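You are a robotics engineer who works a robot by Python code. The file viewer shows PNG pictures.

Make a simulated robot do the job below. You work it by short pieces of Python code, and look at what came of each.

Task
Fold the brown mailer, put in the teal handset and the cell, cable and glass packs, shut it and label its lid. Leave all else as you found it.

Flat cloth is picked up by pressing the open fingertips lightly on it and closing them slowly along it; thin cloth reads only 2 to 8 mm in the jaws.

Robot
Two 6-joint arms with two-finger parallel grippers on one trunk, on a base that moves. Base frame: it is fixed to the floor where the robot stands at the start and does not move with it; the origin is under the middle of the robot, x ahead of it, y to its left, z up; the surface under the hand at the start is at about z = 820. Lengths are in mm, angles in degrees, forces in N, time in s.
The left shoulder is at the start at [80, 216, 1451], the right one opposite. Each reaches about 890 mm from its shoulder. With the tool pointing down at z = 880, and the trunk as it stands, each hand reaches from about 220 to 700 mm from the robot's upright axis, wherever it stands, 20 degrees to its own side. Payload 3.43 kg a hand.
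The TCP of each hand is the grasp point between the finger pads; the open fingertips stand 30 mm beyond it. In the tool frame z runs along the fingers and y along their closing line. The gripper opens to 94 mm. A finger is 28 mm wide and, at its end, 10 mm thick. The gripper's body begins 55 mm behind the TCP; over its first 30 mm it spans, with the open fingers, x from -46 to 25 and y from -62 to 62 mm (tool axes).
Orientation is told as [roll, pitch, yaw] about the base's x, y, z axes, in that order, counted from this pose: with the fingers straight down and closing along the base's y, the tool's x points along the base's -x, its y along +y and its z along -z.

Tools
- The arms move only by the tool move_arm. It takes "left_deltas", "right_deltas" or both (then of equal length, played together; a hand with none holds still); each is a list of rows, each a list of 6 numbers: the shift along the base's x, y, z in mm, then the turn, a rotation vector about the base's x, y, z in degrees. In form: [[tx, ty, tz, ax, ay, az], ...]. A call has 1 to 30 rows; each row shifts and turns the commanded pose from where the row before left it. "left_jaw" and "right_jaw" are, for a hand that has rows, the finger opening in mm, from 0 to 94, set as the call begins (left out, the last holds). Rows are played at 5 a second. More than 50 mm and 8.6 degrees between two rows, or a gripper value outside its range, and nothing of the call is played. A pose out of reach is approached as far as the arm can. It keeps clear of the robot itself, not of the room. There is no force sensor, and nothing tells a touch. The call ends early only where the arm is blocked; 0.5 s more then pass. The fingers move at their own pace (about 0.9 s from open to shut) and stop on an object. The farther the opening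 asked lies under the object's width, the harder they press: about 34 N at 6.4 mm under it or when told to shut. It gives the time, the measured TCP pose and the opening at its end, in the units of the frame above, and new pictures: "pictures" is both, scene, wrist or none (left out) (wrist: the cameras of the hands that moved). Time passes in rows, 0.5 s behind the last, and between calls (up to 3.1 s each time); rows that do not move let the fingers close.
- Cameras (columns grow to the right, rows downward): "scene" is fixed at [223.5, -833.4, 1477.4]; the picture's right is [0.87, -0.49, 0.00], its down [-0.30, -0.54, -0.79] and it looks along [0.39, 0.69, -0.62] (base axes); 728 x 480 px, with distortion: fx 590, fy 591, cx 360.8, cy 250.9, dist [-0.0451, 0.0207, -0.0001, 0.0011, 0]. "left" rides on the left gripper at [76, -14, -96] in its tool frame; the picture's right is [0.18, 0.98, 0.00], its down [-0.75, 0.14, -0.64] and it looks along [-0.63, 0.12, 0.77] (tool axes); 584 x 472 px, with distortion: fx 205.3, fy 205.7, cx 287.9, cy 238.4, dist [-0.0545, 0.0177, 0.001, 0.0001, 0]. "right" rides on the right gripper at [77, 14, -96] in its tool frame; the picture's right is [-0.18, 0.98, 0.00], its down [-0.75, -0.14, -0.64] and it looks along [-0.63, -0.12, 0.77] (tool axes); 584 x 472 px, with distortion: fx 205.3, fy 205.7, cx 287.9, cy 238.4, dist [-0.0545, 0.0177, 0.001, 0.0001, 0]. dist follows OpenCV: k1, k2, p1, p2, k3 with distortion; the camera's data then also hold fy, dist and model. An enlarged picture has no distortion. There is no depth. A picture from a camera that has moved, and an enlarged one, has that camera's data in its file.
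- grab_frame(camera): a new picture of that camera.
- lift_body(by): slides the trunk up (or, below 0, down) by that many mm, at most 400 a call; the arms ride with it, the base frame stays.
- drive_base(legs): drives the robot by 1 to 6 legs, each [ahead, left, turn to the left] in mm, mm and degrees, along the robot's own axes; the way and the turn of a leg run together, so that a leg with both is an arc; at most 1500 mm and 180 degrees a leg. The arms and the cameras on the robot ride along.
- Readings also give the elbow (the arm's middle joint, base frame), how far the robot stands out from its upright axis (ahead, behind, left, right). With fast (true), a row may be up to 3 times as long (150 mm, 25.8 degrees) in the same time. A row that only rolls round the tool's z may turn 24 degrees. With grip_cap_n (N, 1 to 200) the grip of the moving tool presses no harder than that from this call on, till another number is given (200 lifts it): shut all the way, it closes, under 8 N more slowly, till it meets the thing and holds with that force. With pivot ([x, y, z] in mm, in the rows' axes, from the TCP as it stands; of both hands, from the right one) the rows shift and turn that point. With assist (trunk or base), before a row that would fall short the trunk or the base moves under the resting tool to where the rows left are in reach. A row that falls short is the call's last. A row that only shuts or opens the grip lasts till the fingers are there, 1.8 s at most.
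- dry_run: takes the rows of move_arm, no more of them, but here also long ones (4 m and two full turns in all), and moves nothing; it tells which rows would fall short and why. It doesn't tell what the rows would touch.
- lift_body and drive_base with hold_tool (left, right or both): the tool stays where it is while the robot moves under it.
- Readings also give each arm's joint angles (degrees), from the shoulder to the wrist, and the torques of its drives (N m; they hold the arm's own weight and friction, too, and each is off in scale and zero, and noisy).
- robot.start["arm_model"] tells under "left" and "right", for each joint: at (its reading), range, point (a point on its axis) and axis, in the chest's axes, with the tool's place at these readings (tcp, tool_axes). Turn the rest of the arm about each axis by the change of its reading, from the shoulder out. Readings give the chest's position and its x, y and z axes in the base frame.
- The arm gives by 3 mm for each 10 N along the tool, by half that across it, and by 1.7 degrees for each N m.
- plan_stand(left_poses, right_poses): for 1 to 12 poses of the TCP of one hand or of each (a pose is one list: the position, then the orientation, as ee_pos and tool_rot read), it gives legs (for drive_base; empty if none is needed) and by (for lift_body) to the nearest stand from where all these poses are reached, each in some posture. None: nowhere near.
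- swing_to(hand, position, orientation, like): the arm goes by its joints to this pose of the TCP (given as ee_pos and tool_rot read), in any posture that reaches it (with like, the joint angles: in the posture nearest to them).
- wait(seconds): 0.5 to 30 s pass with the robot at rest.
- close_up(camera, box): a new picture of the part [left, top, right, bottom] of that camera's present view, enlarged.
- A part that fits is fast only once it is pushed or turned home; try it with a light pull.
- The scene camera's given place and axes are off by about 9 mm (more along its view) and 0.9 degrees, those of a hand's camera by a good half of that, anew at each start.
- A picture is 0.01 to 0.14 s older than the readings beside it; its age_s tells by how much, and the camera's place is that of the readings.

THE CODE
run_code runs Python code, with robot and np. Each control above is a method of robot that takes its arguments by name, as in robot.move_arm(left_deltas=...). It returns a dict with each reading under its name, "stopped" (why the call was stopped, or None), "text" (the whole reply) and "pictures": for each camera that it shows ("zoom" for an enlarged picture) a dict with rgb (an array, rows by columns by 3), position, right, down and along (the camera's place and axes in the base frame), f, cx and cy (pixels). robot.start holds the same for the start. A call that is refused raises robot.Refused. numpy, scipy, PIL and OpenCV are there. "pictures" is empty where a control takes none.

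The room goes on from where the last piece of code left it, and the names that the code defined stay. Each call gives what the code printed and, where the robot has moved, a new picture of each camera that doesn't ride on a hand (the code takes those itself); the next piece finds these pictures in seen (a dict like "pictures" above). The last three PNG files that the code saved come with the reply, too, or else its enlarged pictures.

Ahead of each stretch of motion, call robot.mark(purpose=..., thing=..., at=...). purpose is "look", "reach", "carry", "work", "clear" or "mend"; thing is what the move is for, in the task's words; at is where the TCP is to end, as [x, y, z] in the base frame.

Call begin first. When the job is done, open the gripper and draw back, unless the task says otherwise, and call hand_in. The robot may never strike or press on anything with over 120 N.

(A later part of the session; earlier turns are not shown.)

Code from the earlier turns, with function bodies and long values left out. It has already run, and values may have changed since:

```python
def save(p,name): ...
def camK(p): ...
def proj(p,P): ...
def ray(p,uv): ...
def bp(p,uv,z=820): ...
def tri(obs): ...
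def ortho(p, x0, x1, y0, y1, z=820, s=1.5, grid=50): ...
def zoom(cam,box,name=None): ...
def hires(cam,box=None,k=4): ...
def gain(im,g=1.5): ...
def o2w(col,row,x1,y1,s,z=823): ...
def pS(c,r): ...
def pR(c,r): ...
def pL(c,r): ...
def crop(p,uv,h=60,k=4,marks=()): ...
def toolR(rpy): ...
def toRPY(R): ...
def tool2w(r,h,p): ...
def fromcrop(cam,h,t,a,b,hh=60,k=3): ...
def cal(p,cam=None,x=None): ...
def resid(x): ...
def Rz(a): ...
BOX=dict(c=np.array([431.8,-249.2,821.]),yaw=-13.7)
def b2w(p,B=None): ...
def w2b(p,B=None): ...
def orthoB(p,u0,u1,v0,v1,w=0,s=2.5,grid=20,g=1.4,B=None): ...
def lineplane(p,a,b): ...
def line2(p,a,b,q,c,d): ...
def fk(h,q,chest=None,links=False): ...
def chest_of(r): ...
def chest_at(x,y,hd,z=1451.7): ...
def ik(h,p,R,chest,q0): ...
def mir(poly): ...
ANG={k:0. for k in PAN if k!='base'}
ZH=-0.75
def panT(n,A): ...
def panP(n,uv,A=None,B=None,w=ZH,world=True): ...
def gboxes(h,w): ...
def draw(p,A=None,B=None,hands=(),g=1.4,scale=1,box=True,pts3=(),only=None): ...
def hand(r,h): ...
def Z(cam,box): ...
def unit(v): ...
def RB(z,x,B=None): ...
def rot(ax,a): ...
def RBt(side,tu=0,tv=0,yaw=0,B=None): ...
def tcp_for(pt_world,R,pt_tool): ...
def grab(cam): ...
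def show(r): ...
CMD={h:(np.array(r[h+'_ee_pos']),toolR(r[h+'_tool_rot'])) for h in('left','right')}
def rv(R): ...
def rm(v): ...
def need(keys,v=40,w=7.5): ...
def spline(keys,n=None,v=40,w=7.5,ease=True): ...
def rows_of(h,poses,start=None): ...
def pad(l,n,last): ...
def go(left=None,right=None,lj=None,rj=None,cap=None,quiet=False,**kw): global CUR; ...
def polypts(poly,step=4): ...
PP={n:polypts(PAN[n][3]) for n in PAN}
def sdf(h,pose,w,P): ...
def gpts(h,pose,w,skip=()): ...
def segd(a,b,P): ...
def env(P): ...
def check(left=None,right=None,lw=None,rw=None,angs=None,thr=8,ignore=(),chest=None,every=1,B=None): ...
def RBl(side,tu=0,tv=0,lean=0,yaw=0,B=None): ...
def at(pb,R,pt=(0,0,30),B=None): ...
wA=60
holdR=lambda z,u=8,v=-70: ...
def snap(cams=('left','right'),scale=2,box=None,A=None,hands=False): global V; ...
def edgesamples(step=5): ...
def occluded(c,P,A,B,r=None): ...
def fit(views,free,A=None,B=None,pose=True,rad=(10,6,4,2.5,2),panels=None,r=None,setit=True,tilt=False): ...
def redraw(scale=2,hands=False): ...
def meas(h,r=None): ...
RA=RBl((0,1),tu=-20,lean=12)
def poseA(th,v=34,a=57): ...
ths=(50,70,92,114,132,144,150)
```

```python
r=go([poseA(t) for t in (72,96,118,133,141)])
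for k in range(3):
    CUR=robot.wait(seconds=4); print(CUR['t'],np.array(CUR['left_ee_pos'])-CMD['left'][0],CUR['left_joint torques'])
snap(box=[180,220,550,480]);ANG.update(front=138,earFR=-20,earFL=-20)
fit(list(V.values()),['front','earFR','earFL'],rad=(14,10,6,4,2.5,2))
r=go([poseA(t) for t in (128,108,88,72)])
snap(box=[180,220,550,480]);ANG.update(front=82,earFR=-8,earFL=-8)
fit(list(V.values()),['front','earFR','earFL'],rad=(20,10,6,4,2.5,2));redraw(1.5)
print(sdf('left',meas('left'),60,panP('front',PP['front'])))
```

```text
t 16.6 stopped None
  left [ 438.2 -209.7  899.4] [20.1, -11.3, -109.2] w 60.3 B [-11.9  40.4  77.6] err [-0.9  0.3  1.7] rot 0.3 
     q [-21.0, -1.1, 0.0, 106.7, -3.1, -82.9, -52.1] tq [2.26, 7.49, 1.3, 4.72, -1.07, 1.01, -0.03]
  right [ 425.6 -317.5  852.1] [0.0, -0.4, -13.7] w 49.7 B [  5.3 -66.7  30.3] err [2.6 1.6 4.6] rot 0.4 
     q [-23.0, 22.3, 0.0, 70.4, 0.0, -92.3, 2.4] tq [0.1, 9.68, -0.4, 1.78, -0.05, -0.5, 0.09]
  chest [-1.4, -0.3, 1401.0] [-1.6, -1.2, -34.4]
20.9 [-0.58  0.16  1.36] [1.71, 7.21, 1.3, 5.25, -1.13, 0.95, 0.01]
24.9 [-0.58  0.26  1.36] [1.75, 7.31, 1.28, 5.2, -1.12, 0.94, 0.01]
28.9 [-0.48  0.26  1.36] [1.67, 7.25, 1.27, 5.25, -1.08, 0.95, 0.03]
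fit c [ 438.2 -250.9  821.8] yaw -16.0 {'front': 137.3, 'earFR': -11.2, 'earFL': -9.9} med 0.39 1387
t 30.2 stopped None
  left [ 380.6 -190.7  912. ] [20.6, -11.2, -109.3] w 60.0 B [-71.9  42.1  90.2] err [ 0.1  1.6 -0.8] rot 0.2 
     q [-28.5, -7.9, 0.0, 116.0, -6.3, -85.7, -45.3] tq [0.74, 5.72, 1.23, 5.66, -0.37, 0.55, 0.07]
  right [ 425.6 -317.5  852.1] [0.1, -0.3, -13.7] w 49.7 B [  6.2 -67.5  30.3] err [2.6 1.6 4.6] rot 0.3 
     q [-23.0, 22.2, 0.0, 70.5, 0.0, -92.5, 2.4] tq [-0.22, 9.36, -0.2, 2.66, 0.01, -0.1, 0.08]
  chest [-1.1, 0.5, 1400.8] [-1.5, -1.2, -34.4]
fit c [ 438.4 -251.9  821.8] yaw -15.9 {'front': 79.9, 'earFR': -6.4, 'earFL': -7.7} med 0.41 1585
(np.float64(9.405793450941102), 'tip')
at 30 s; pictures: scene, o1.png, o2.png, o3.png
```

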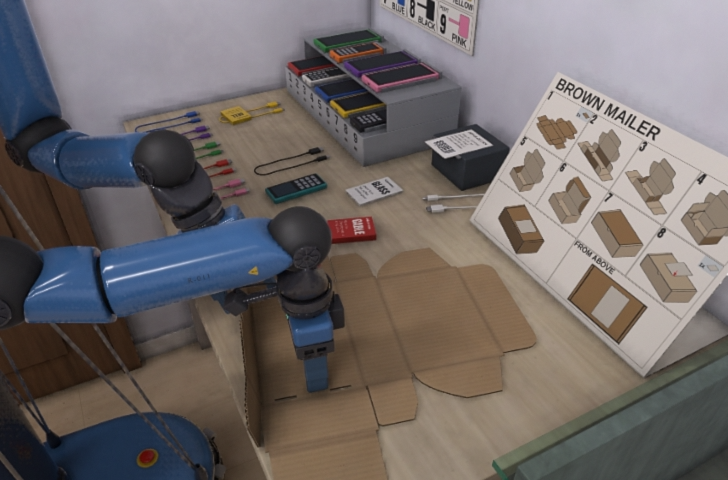

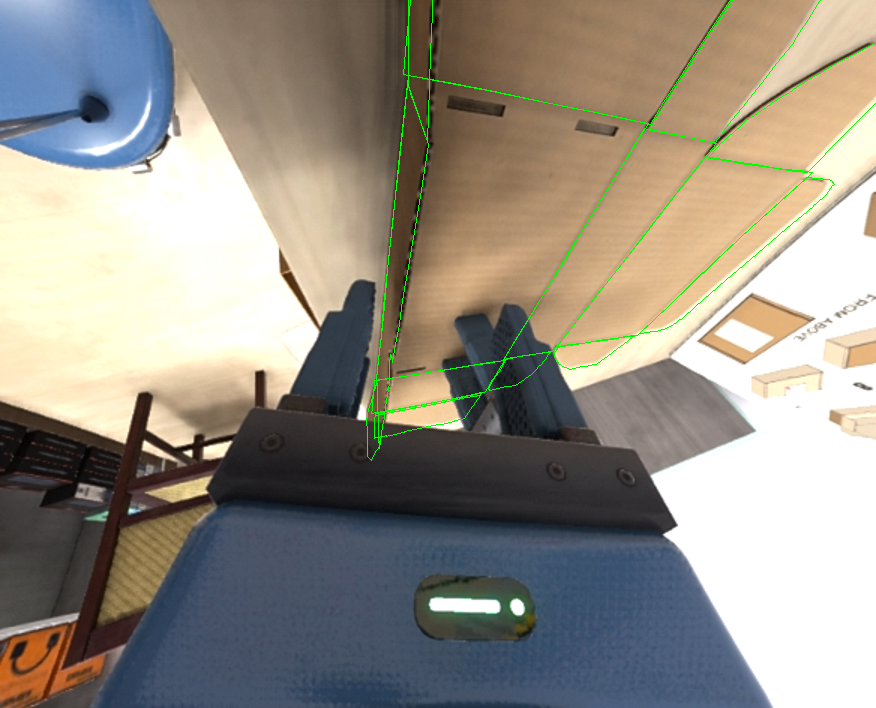

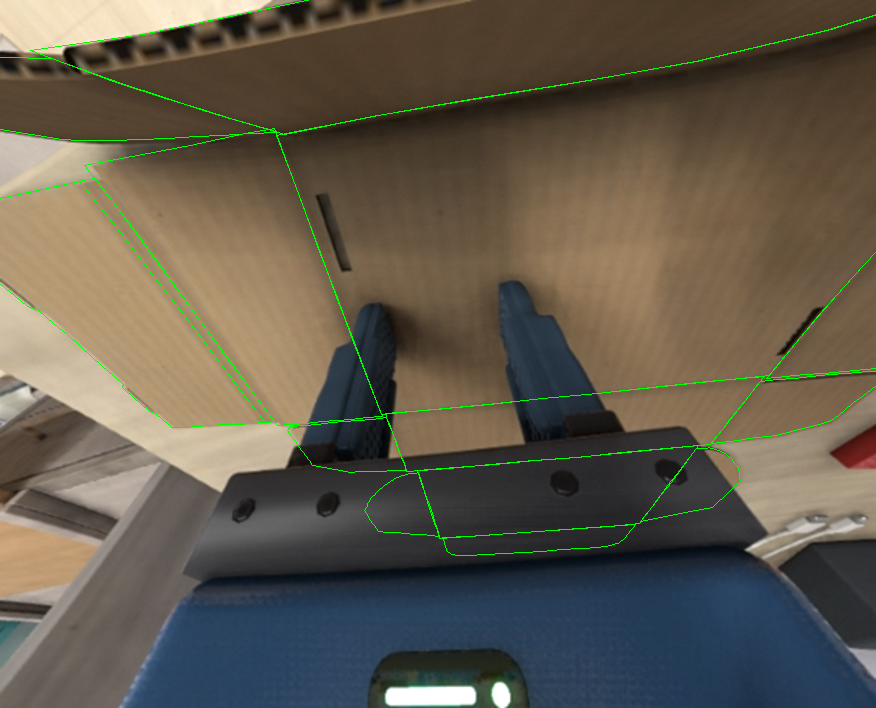

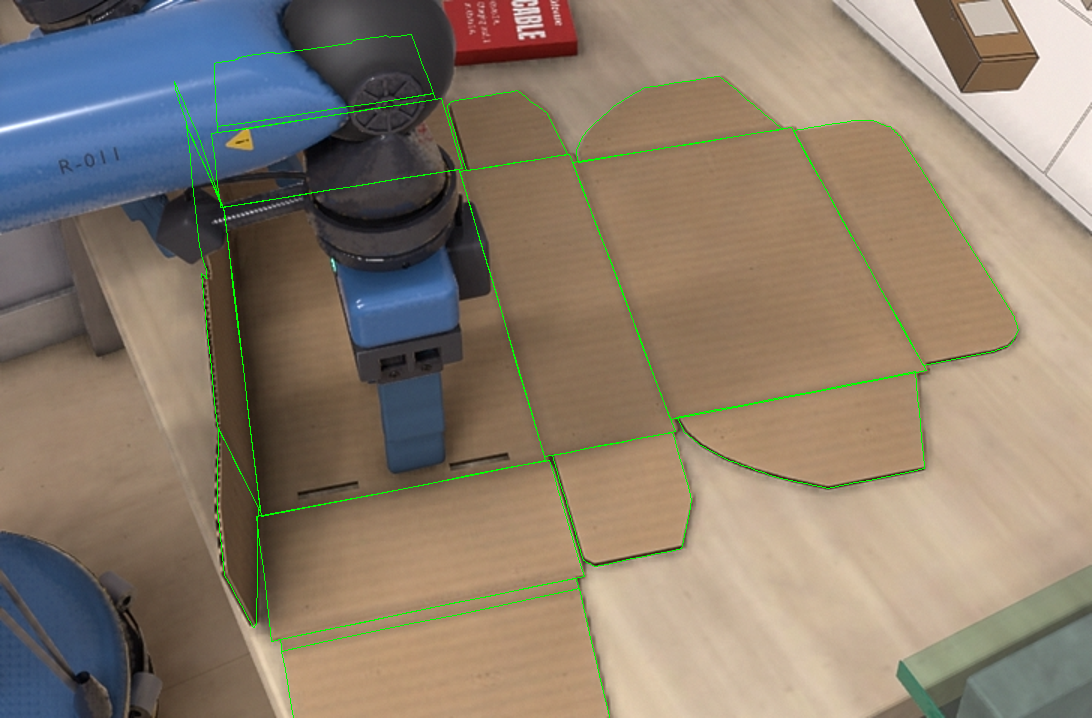

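```python
BOX['c'][2]=822.3;ZH=-1.25;ZT=819.8
def frameP(n,A,B=None):
    """world directions of panel n: flat u, flat v, inner normal"""
    R,t=panT(n,A);return Rz((B or BOX)['yaw'])@R
def earpinch(th,be,gam,r=25,h=40,camup=False,off=0,delta=0):
    A=dict(ANG,back=th,earBL=be);F=frameP('earBL',A);eh,er,n=F.T
    g=np.radians(gam);z=-(np.cos(g)*er+np.sin(g)*eh);x=np.sin(g)*er-np.cos(g)*eh
    if camup:x=-x
    R=np.c_[x,np.cross(z,x),z];p=panP('earBL',[71+h,110.5+r],A)+n*off
    return (tcp_for(p,R,(0,0,30)),R),A
TH=[0,10,25,40,55,70,85,95,110,125,137];BE=[60,58,52,43,32,20,6,0,-2,-6,-11]
for camup,gam,h in((False,33,42),(True,25,46)):
    for zc in (1400,1350):
        print(camup,zc)
        PS=[earpinch(t,b,gam,25,h,camup) for t,b in zip(TH,BE)]
        q0=CUR['left_joint angles'];CUR['left_joint angles']=[0,40,0,50,0,-90,160 if camup else 10]
        check([p for p,a in PS],[at([-35,-60,-6],RBt((-1,0)))],lw=3,rw=80,angs=[dict(a,lid=-max(0,a['back']-92)) for p,a in PS],ignore=('earBL','base'),thr=15,chest=chest_at(-2.5,0,-34.4,zc),every=2)
        CUR['left_joint angles']=q0
```

```text
False 1400
 0 |L J[ 11  51  13  29 -93  -7] SHORT 18 table 10.8 |R J[-25  16  79   0 -95   6] outR:tip 3.0 table -3.5
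 2 |L J[  12   25   66   33 -100  -10] |R J[-25  16  79   0 -95   6] outR:tip 3.0 table -3.5
 4 |L J[ 18  10  82  45 -89 -42] |R J[-25  16  79   0 -95   6] outR:tip 3.0 table -3.5
 6 |L J[ 23  10  77  57 -89 -88] |R J[-25  16  79   0 -95   6] outR:tip 3.0 table -3.5
 8 |L J[  23    3   84   59  -83 -114] table 10.2 |R J[-25  16  79   0 -95   6] outR:tip 3.0 table -3.5
10 |L J[  23   -4   88   61  -75 -143] |R J[-25  16  79   0 -95   6] lid:bk 6.3 lid:arm 14 tuck:ball 3.0 tuck:arm -3 dustR:bk 13.6 outR:tip 3.0 table -3.5
False 1350
 0 |L J[  11   52   18   30 -102   -4] table 10.8 |R J[ -25   16   88    0 -104    6] outR:tip 3.0 table -3.5
 2 |L J[  12   24   75   34 -107   -5] |R J[ -25   16   88    0 -104    6] outR:tip 3.0 table -3.5
 4 |L J[ 18  10  91  46 -95 -36] |R J[ -25   16   88    0 -104    6] outR:tip 3.0 table -3.5
 6 |L J[ 23   9  87  57 -94 -80] |R J[ -25   16   88    0 -104    6] outR:tip 3.0 table -3.5
 8 |L J[  23    2   94   58  -88 -106] table 10.2 |R J[ -25   16   88    0 -104    6] outR:tip 3.0 table -3.5
10 |L J[  23   -5   98   59  -79 -135] |R J[ -25   16   88    0 -104    6] lid:bk 6.3 lid:arm 14 tuck:ball 3.0 tuck:arm -3 dustR:bk 13.6 outR:tip 3.0 table -3.5
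True 1400
 0 |L J[ 11  56   2  30 -84 170] table 12.3 |R J[-25  16  79   0 -95   6] outR:tip 3.0 table -3.5
 2 |L J[ 14  54   2  39 -78 148] SHORT 68 |R J[-25  16  79   0 -95   6] outR:tip 3.0 table -3.5
 4 |L J[ 23  46   2  63 -79  96] SHORT 91 |R J[-25  16  79   0 -95   6] outR:tip 3.0 table -3.5
 6 |L J[ 26  43   2  69 -87  52] SHORT 61 |R J[-25  16  79   0 -95   6] outR:tip 3.0 table -3.5
 8 |L J[ 27  40   2  73 -88  22] SHORT 71 |R J[-25  16  79   0 -95   6] outR:tip 3.0 table -3.5
10 |L J[ 28  37   2  76 -86 -10] SHORT 82 |R J[-25  16  79   0 -95   6] lid:bk 6.3 lid:arm 14 tuck:ball 3.0 tuck:arm -3 dustR:bk 13.6 outR:tip 3.0 table -3.5
True 1350
 0 |L J[ 11  60   2  30 -91 172] SHORT 19 table 12.3 |R J[ -25   16   88    0 -104    6] outR:tip 3.0 table -3.5
 2 |L J[ 14  58   2  38 -86 151] SHORT 87 |R J[ -25   16   88    0 -104    6] outR:tip 3.0 table -3.5
 4 |L J[ 23  50   2  61 -86 100] SHORT 114 |R J[ -25   16   88    0 -104    6] outR:tip 3.0 table -3.5
 6 |L J[ 26  46   2  69 -93  56] SHORT 85 |R J[ -25   16   88    0 -104    6] outR:tip 3.0 table -3.5
 8 |L J[ 27  44   2  72 -94  26] SHORT 96 |R J[ -25   16   88    0 -104    6] outR:tip 3.0 table -3.5
10 |L J[ 28  40   2  75 -93  -6] SHORT 109 |R J[ -25   16   88    0 -104    6] lid:bk 6.3 lid:arm 14 tuck:ball 3.0 tuck:arm -3 dustR:bk 13.6 outR:tip 3.0 table -3.5
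at 30 s; pictures: none, as the robot has not moved
```

```python
wB=60
def earlift(be,tilt,d,gam,h,inter,w=wB):
    A=dict(ANG,back=0,earBL=be);F=frameP('earBL',A);eh,er,n=F.T
    g=np.radians(gam);z=-(np.cos(g)*er+np.sin(g)*eh);x=np.sin(g)*er-np.cos(g)*eh
    R=np.c_[x,np.cross(z,x),z];E=panP('earBL',[71+h,178.5],A);Q=rot(eh,90-be-tilt)
    R=Q@R;tip=E+Q@(-er*d)-n*1.25*np.sin(np.radians(be))-R[:,1]*inter
    return (tcp_for(tip,R,(0,w/2,30)),R)
p0=earlift(0,4,2.0,0,36,-5)
print(w2b(p0[0]+p0[1]@[0,30,30]),w2b(p0[0]+p0[1]@[0,-30,30]),toRPY(p0[1]))
up=lambda p,dz:(p[0]+[0,0,dz],p[1])
DZ=55
Lp=spline([CMD['left'],(CMD['left'][0]+[0,4,32],CMD['left'][1]),at([15,110,85],RBl((0,1),tu=-8,lean=8,yaw=48)),up(p0,DZ+9)])
RH=RBt((-1,0));holdR=lambda z,u=-32,v=-50:at([u,v,z],RH)
Rp=[up(CMD['right'],8),up(CMD['right'],12)]+spline([up(CMD['right'],12),holdR(7)],n=3)
check(Lp,Rp,lw=60,rw=90,every=2,ignore=('base',))
robot.mark(purpose='reach',thing='brown mailer: back wall, by its left ear',at=list(map(float,p0[0])))
r=go(Lp,Rp[:2],quiet=True) if False else None
print(robot.dry_run(left_deltas=rows_of('left',Lp),right_deltas=rows_of('right',pad(Rp,len(Lp),None)))['text'])
```

```text
[107.   183.35  -3.09] [107.   123.49   1.09] [ -4.     0.   -15.89]
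 0 |L J[-28  -7 120  -6 -91 -46] |R J[-23  22  71   0 -93   2] outR:tip 4.0 table 5.7 |hands 38
 2 |L J[-26  -6 121  -6 -94 -36] |R J[-24  20  75   0 -95   4] outR:tip 7.9
 4 |L J[-20  -4 119  -5 -96 -27] |R J[-26  16  81   0 -97   7] |hands 37
 6 |L J[-13  -1 115  -3 -98 -19] |R J[-26  16  81   0 -97   7]
 8 |L J[  -9    4  110   -1 -101  -10] |R J[-26  16  81   0 -97   7]
10 |L J[  -4    9  103    0 -103    0] |R J[-26  16  81   0 -97   7]
12 |L J[   0   15   93    2 -104   10] |R J[-26  16  81   0 -97   7]
14 |L J[   2   20   85    4 -104   17] |R J[-26  16  81   0 -97   7]
every row is in reach
at 30 s; pictures: scene
```

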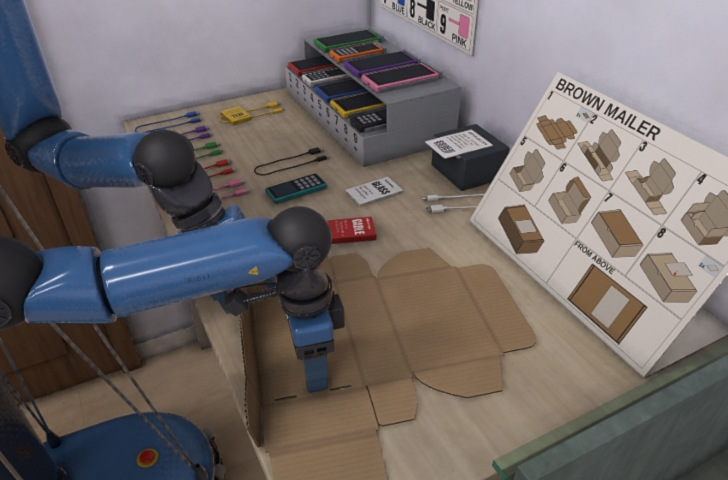

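```python
r=go(Lp,Rp,rj=90)
r=robot.lift_body(by=-DZ,hold_tool='right');CUR=r
CMD['left']=up(CMD['left'],-DZ);show(r)
snap(box=[180,200,550,480])
fit(list(V.values()),['front','earFR','earFL']);redraw(1.5)
```

```text
t 34.3 stopped None
  left [ 584.1 -129.8  914. ] [-4.0, 0.2, -16.0] w 60.0 B [106.7 157.3  91.7] err [ 0.2  1.8 -1.2] rot 0.2 
     q [2.3, 19.6, 0.0, 85.4, 3.9, -104.1, 17.0] tq [0.16, 12.67, 1.25, 5.82, -0.21, 0.23, 0.13]
  right [ 393.3 -291.7  858.8] [0.0, 0.0, -15.5] w 89.8 B [-32.5 -50.7  36.5] err [-0.7 -0.5 -0.5] rot 0.4 
     q [-25.6, 15.9, 0.0, 81.0, 0.0, -96.9, 6.9] tq [-0.47, 14.86, -0.46, 6.63, 0.13, 0.08, 0.16]
  chest [0.2, 0.1, 1400.8] [-1.5, -1.2, -34.4]
t 35.8 stopped None
  left [ 584.8 -131.5  859.5] [-3.9, 0.2, -16.1] w 60.0 B [107.8 155.8  37.2] err [ 0.9  0.1 -0.7] rot 0.3 
     q [2.1, 19.7, 0.0, 85.4, 3.9, -104.1, 17.1] tq [0.26, 12.79, 1.33, 5.3, -0.23, 0.25, 0.12]
  right [ 394.2 -291.2  859. ] [0.0, 0.0, -15.5] w 89.8 B [-31.8 -49.9  36.7] err [ 0.2  0.  -0.3] rot 0.4 
     q [-25.6, 16.7, 0.0, 89.7, 0.0, -106.4, 6.9] tq [-0.19, 15.33, -0.17, 6.49, 0.15, 0.16, 0.1]
  chest [-0.0, -0.5, 1347.7] [-1.5, -1.2, -34.4]
fit c [ 438.2 -251.6  822.3] yaw -16.2 {'front': 79.6, 'earFR': -7.0, 'earFL': -7.7} med 0.35 1287
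at 36 s; pictures: scene, o1.png, o2.png, o3.png
```

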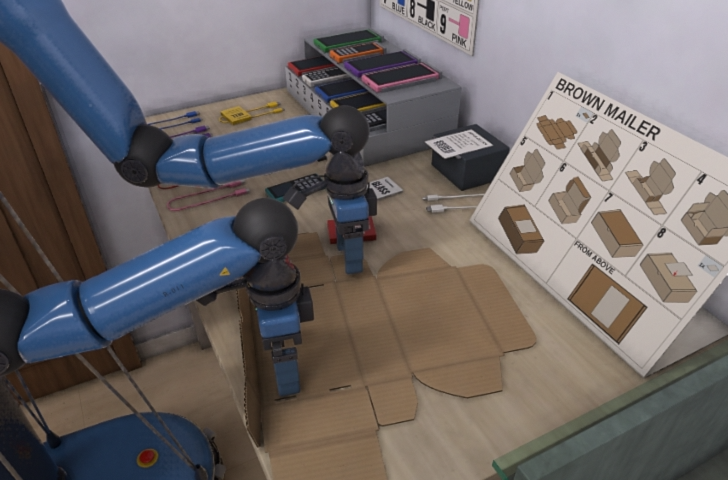

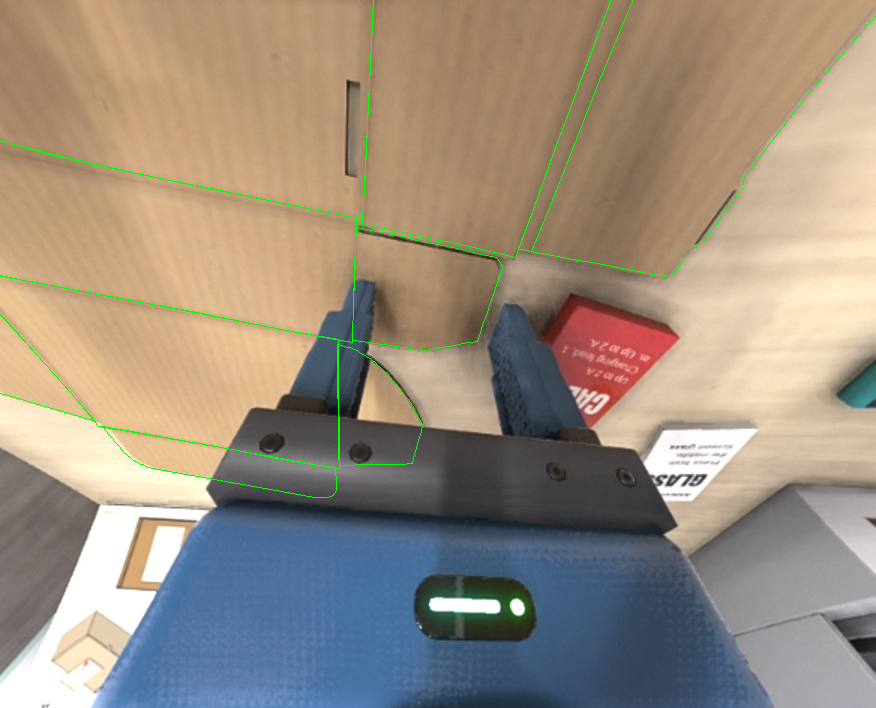

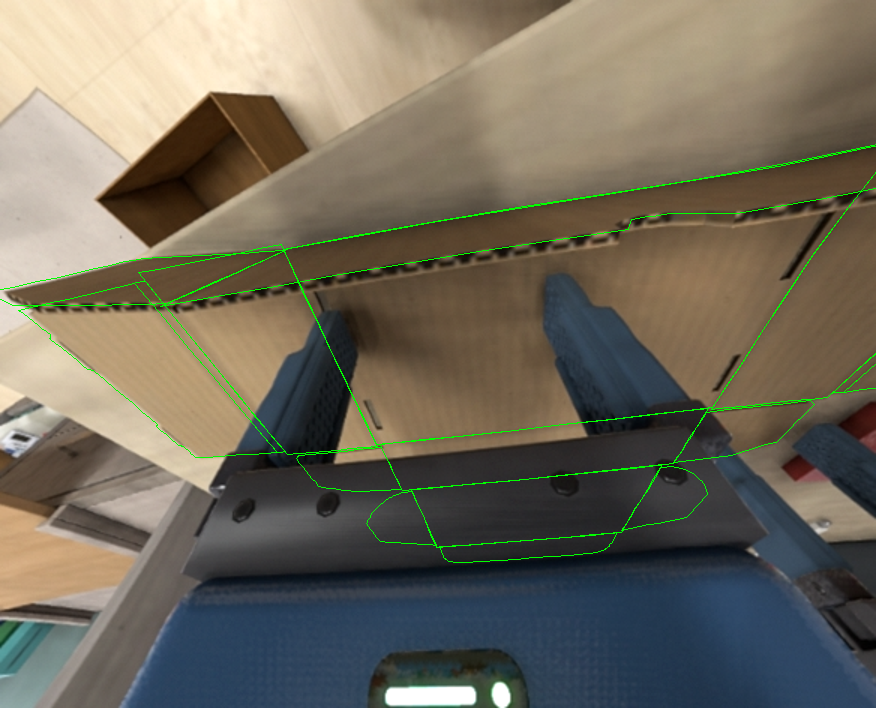

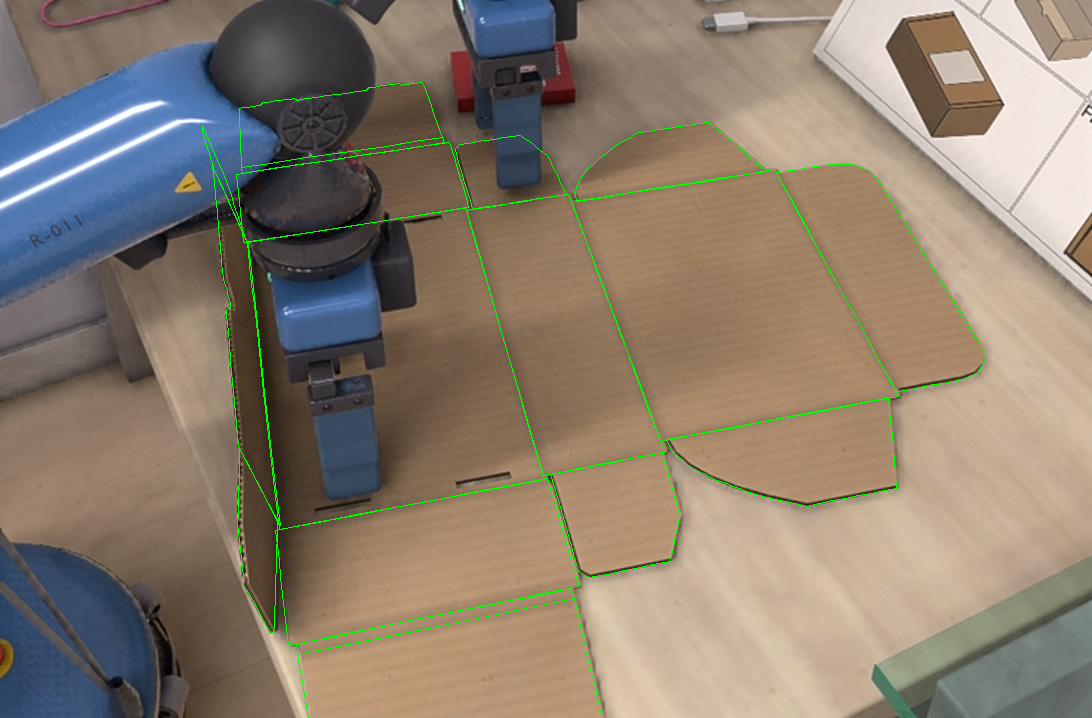

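```python
robot.mark(purpose='work',thing='brown mailer: back wall, by its left ear',at=list(map(float,earlift(25,9,3,3,36,2)[0])))
Lp=[up(earlift(0,4,2,0,36,-4),3),earlift(0,4,2,0,36,-3),earlift(0,4,2,0,36,0),earlift(0,4,2,0,36,3),earlift(2,4,2,0,36,3),earlift(6,4,2,0,36,3),earlift(14,6,2.3,0,36,2.5),earlift(25,9,3,3,36,2)]
r=go(Lp,[holdR(0),holdR(-7)])
snap(box=[300,200,460,320]);ANG['earBL']=25
fit(list(V.values()),['earBL','back']);redraw(1.5)
```

```text
t 38.3 stopped None
  left [ 583.6 -141.7  881.4] [-8.8, 2.9, -16.5] w 60.0 B [108.9 146.1  59.1] err [0.7 1.2 0. ] rot 0.3 
     q [3.4, 22.1, 0.0, 84.9, 9.7, -107.5, 17.4] tq [0.43, 13.66, 1.32, 5.31, -0.12, 0.14, 0.1]
  right [ 393.4 -291.9  854. ] [0.0, -0.1, -15.7] w 89.8 B [-31.8 -51.2  31.7] err [-0.2 -1.2  8.7] rot 0.2 
     q [-25.6, 16.7, 0.0, 88.5, 0.0, -105.1, 7.0] tq [-1.11, 7.85, -0.24, 1.43, 0.49, 0.89, 0.04]
  chest [-1.5, 0.9, 1347.9] [-1.5, -1.3, -34.4]
fit c [ 438.6 -251.9  822.3] yaw -16.2 {'earBL': 24.0, 'back': -0.1} med 0.47 832
at 38 s; pictures: scene, o1.png, o2.png, o3.png
```

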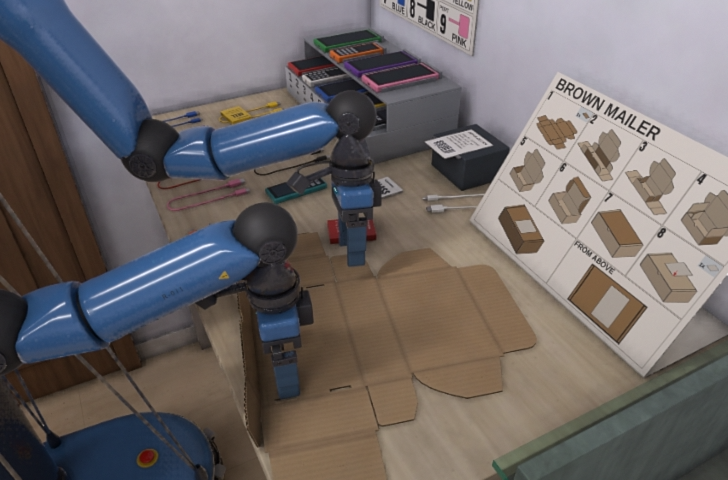

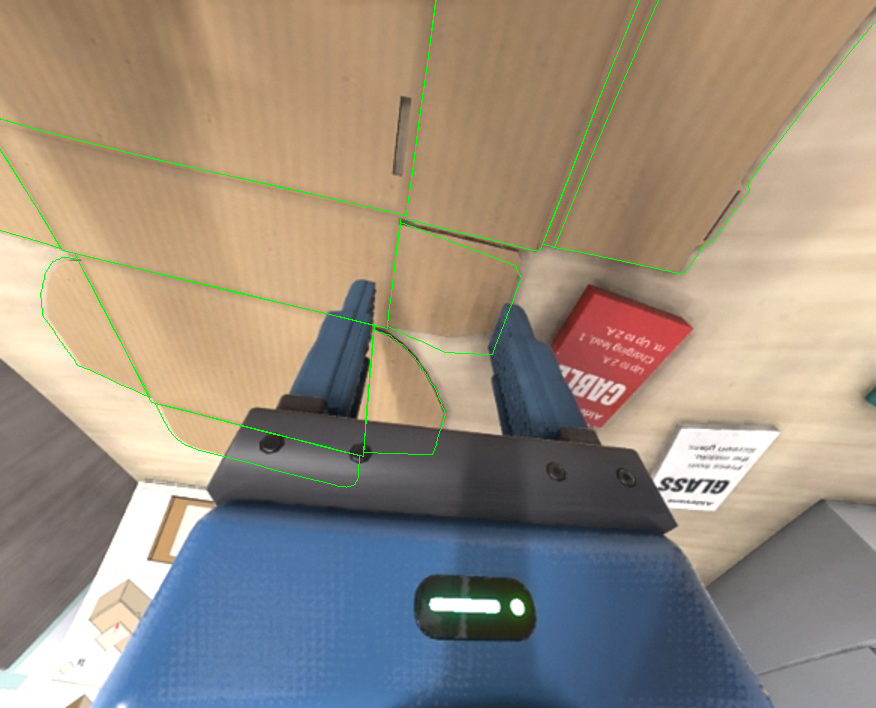

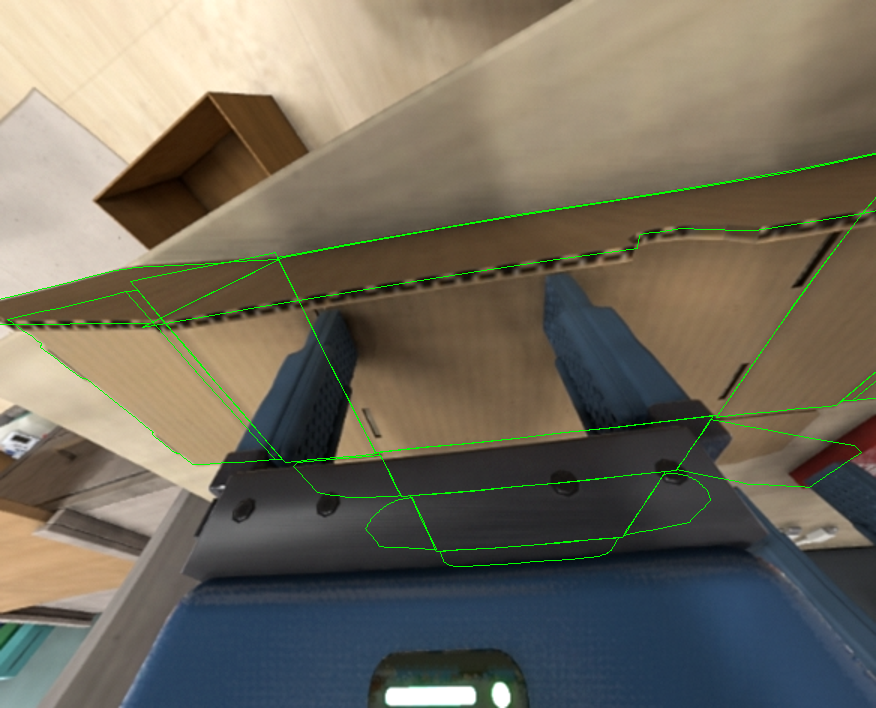

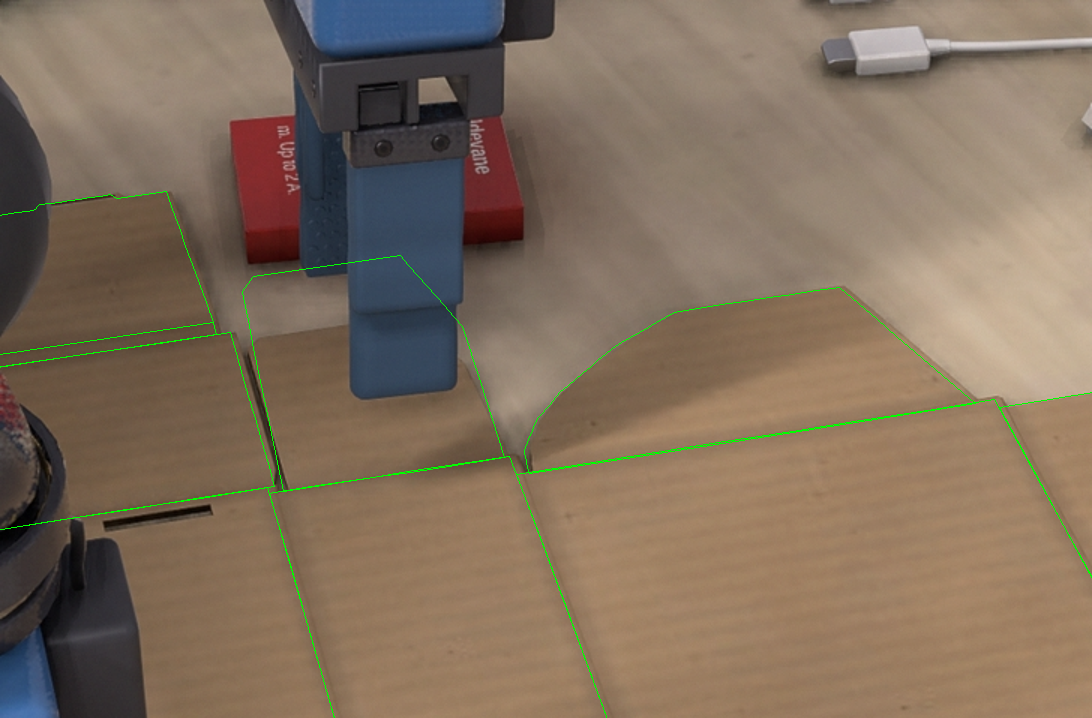

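```python
ANG['earBL']=0;ANG['back']=0
fit(list(V.values()),['earBL'])
robot.mark(purpose='mend',thing='brown mailer: left back ear',at=list(map(float,earlift(0,3.5,3.5,0,36,-3)[0])))
r=go([up(earlift(0,5,2,0,36,-5),10),up(earlift(0,3.5,3.5,0,36,-4),3),earlift(0,3.5,3.5,0,36,-4)])
V={'left':grab('left'),'z':Z('left',[295,165,375,245]),'zoom':Z('scene',[325,225,385,275])}
redraw(1.5,hands=True)
print(w2b(meas('left')[0]+meas('left')[1]@[0,30,30]))
```

```text
fit c [ 438.5 -252.1  822.3] yaw -16.3 {'earBL': 0.1} med 0.45 870
t 39.1 stopped None
  left [ 585.5 -134.1  852.1] [-3.4, -0.3, -16.4] w 59.8 B [107.8 154.6  29.8] err [0.9 0.2 2.5] rot 0.3 
     q [1.8, 20.0, 0.0, 83.3, 3.2, -102.1, 16.9] tq [-0.63, 10.57, 1.38, 3.22, 0.12, 0.63, 0.18]
  right [ 393.4 -291.9  854. ] [0.0, -0.2, -15.7] w 89.8 B [-32.1 -50.9  31.7] err [-0.2 -1.2  8.7] rot 0.3 
     q [-25.6, 16.7, 0.0, 88.4, 0.0, -105.0, 7.0] tq [-1.33, 8.04, 0.03, 1.32, 0.5, 0.44, 0.04]
  chest [-2.5, 0.4, 1347.5] [-1.5, -1.2, -34.4]
[108.02 182.74  -1.93]
at 39 s; pictures: scene, o1.png, o2.png, o3.png
```

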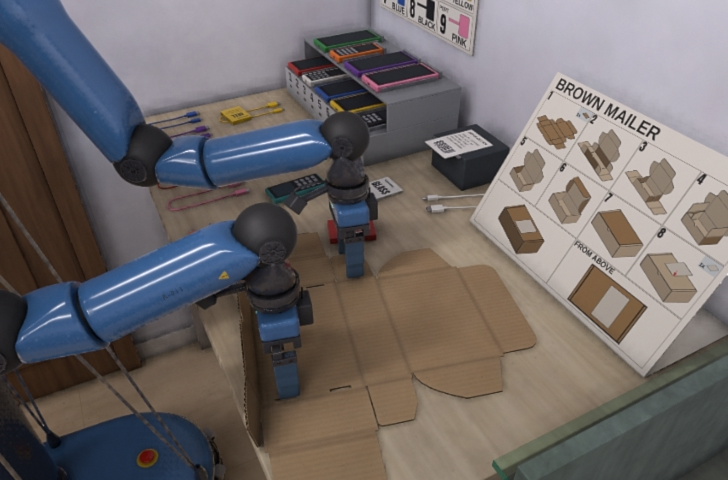

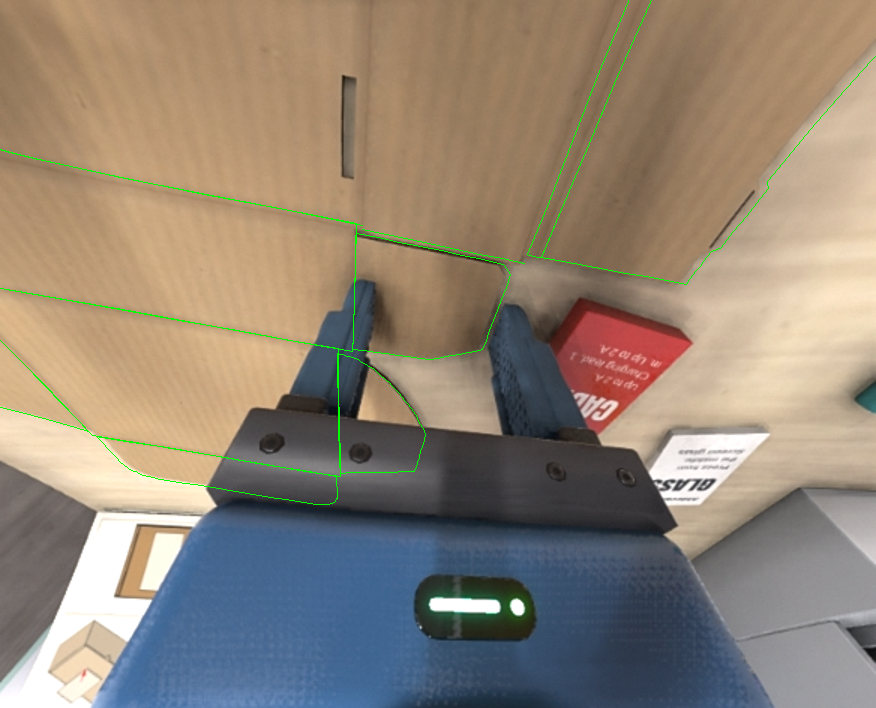

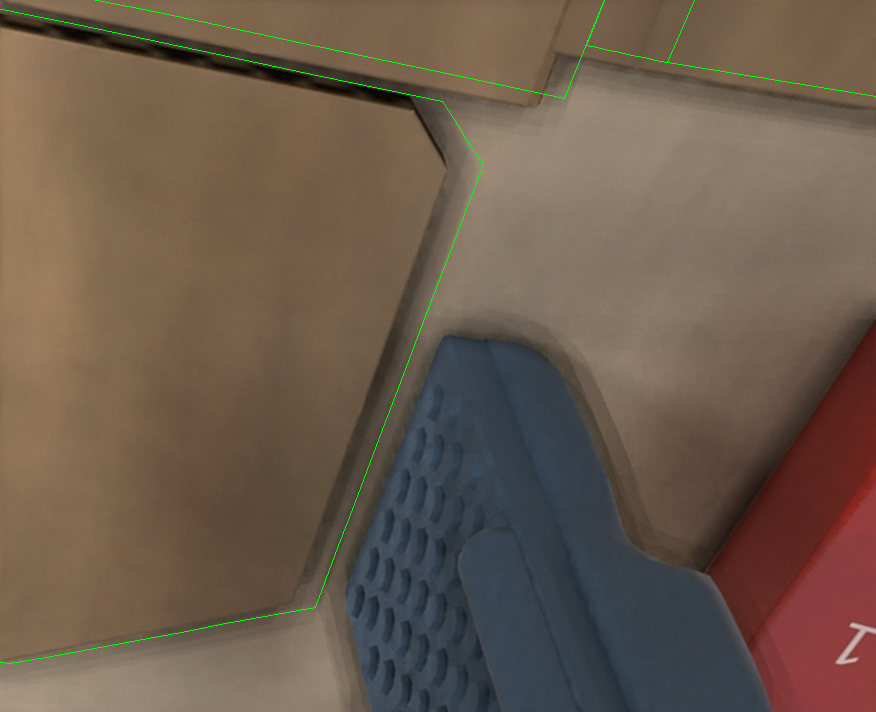

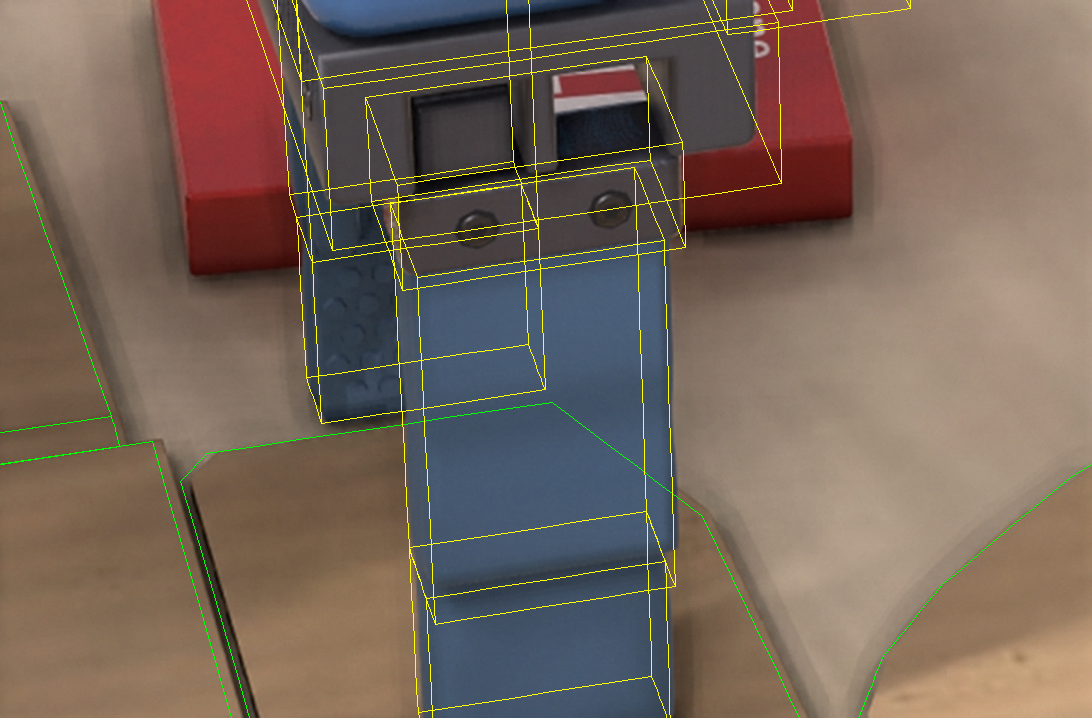

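```python
pz=cal(V['z'])
print(w2b(bp(pz,[(297.3,113.3),(195.3,400)],822.3)),w2b(bp(pz,[(297.3,224.7),(231.3,398.7)],820.3)))
print(w2b(meas('left')[0]+np.array([[13.6,29.9,29.6],[-13.6,29.9,29.6]])@meas('left')[1].T))
```

```text
[[ 79.73 175.83   0.  ]
 [121.26 176.2    0.  ]] [[ 94.15 181.11  -2.  ]
 [121.41 181.37  -2.  ]]
[[ 94.42 182.67  -1.59]
 [121.62 182.65  -1.45]]
at 39 s; pictures: none, as the robot has not moved
```

```python
robot.mark(purpose='work',thing='brown mailer: back wall, by its left ear',at=list(map(float,earlift(8,4,2,0,36,5.5)[0])))
r=go([earlift(0,3.5,2.2,0,36,0),earlift(0,3.5,2.2,0,36,3),earlift(0,3.5,2.2,0,36,5.5),earlift(1,3.5,2.2,0,36,5.5),earlift(2.5,3.5,2.2,0,36,5.5),earlift(5,3.5,2.2,0,36,5.5)])
V={'left':grab('left'),'z':Z('left',[295,165,375,245]),'zoom':Z('scene',[325,225,385,275])}
redraw(1.5)
print(w2b(meas('left')[0]+meas('left')[1]@[0,30,30]))
```

```text
t 40.7 stopped None
  left [ 584.4 -139.7  856.6] [-2.7, -0.4, -16.3] w 61.0 B [108.3 148.9  34.3] err [ 2.5  3.9 -0.7] rot 0.9 
     q [0.8, 20.5, 0.0, 83.4, 2.6, -102.8, 17.7] tq [-4.85, 13.46, 1.23, 5.8, 1.73, 0.19, 0.21]
  right [ 393.5 -292.1  853.9] [-0.2, -0.2, -16.0] w 89.8 B [-32.  -51.1  31.6] err [-0.1 -1.4  8.6] rot 0.3 
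     q [-25.6, 16.5, 0.0, 88.7, 0.0, -105.0, 7.2] tq [-3.02, 8.16, -0.54, 1.21, 1.27, 0.84, 0.08]
  chest [-0.6, 2.2, 1348.1] [-1.4, -1.3, -34.4]
[108.55 177.44   2.92]
at 41 s; pictures: scene, o1.png, o2.png, o3.png
```

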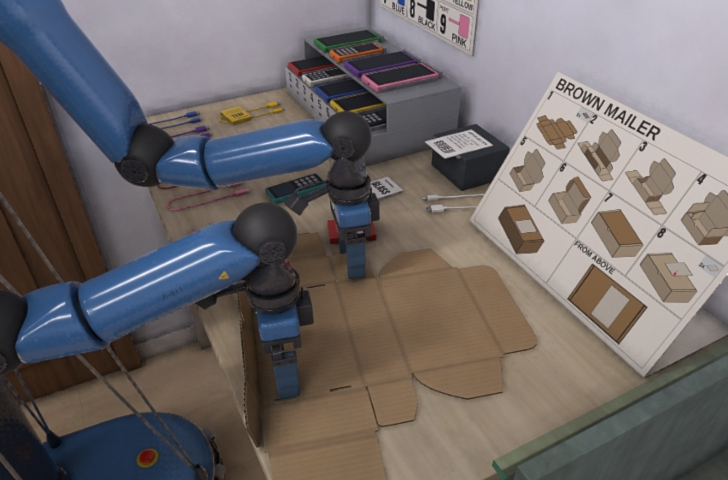

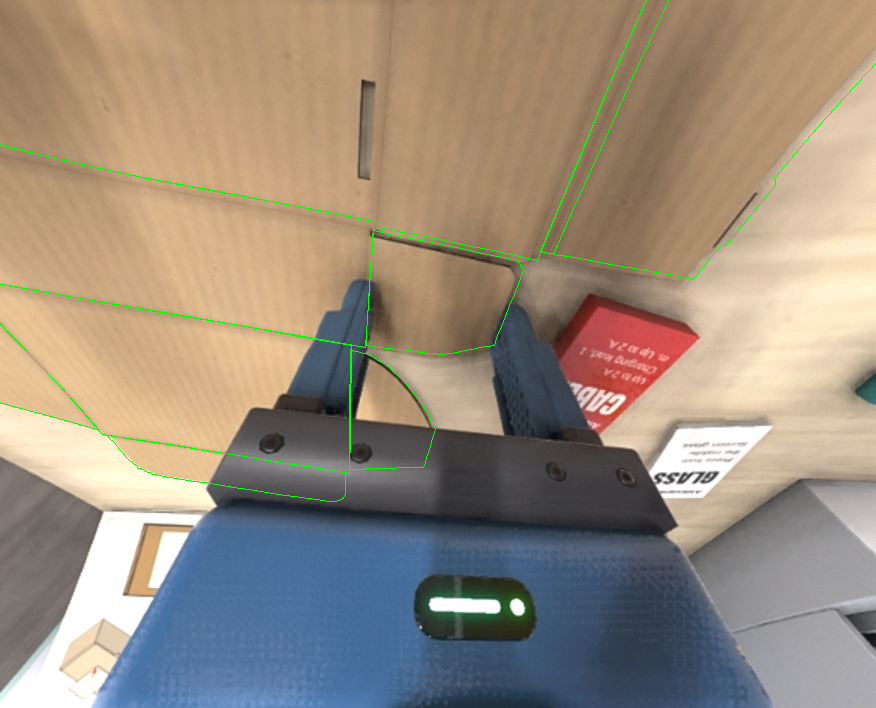

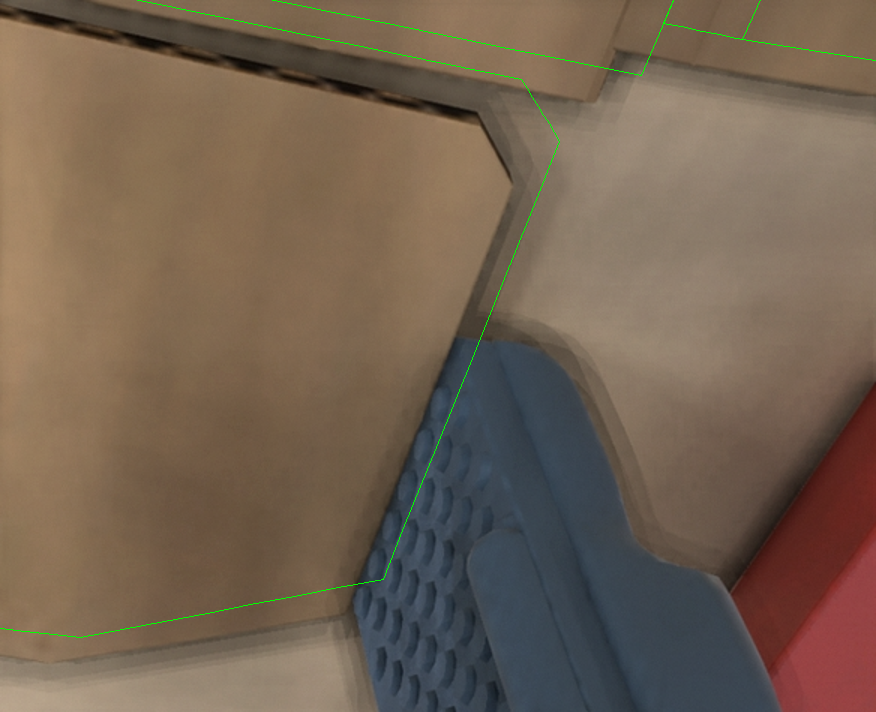

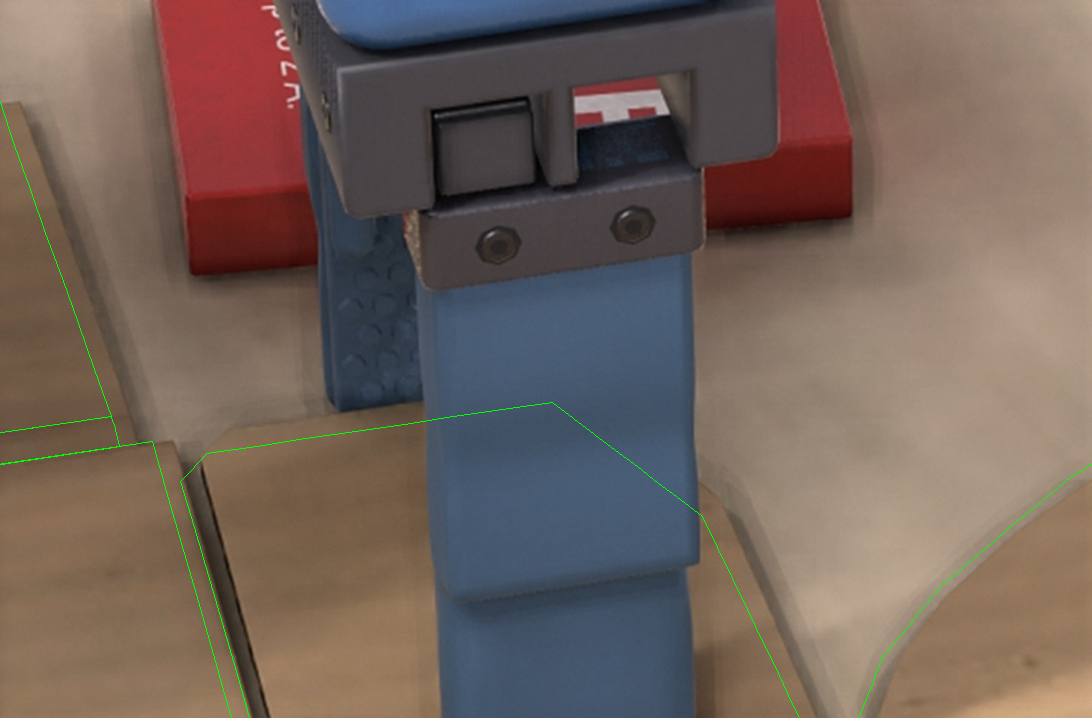

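```python
r=go([earlift(10,4.5,2.2,0,36,5.5),earlift(18,7,2.2,0,36,5.5),earlift(28,11,2.2,2,36,5.5),earlift(38,16,3,6,36,5)])
V={'left':grab('left'),'z':Z('left',[270,150,380,260]),'zoom':Z('scene',[300,200,420,300])}
ANG['earBL']=40;fit([V['left'],V['zoom'],grab('scene')],['earBL'])
redraw(1.5)
print(w2b(meas('left')[0]+meas('left')[1]@[0,30,30]))
```

```text
t 42.0 stopped None
  left [ 583.6 -150.8  897.4] [-16.1, 5.7, -18.0] w 59.8 B [110.7 138.   75.1] err [ 0.5 -0.2 -0.7] rot 0.1 
     q [5.7, 23.7, 0.0, 84.4, 17.9, -109.8, 17.3] tq [0.45, 13.48, 1.29, 5.64, 0.1, 0.24, 0.09]
  right [ 393.5 -292.1  854. ] [-0.1, -0.3, -16.1] w 89.8 B [-32.  -51.1  31.7] err [-0.1 -1.4  8.7] rot 0.4 
     q [-25.7, 16.6, 0.0, 88.6, 0.0, -105.0, 7.3] tq [-1.85, 7.71, 0.02, 1.08, 0.51, 0.54, 0.09]
  chest [-2.4, 0.8, 1346.4] [-1.6, -1.3, -34.4]
fit c [ 440.4 -253.7  822.3] yaw -16.5 {'earBL': 2.8} med 0.51 1620
[104.95 159.89  38.14]
at 42 s; pictures: scene, o1.png, o2.png, o3.png
```

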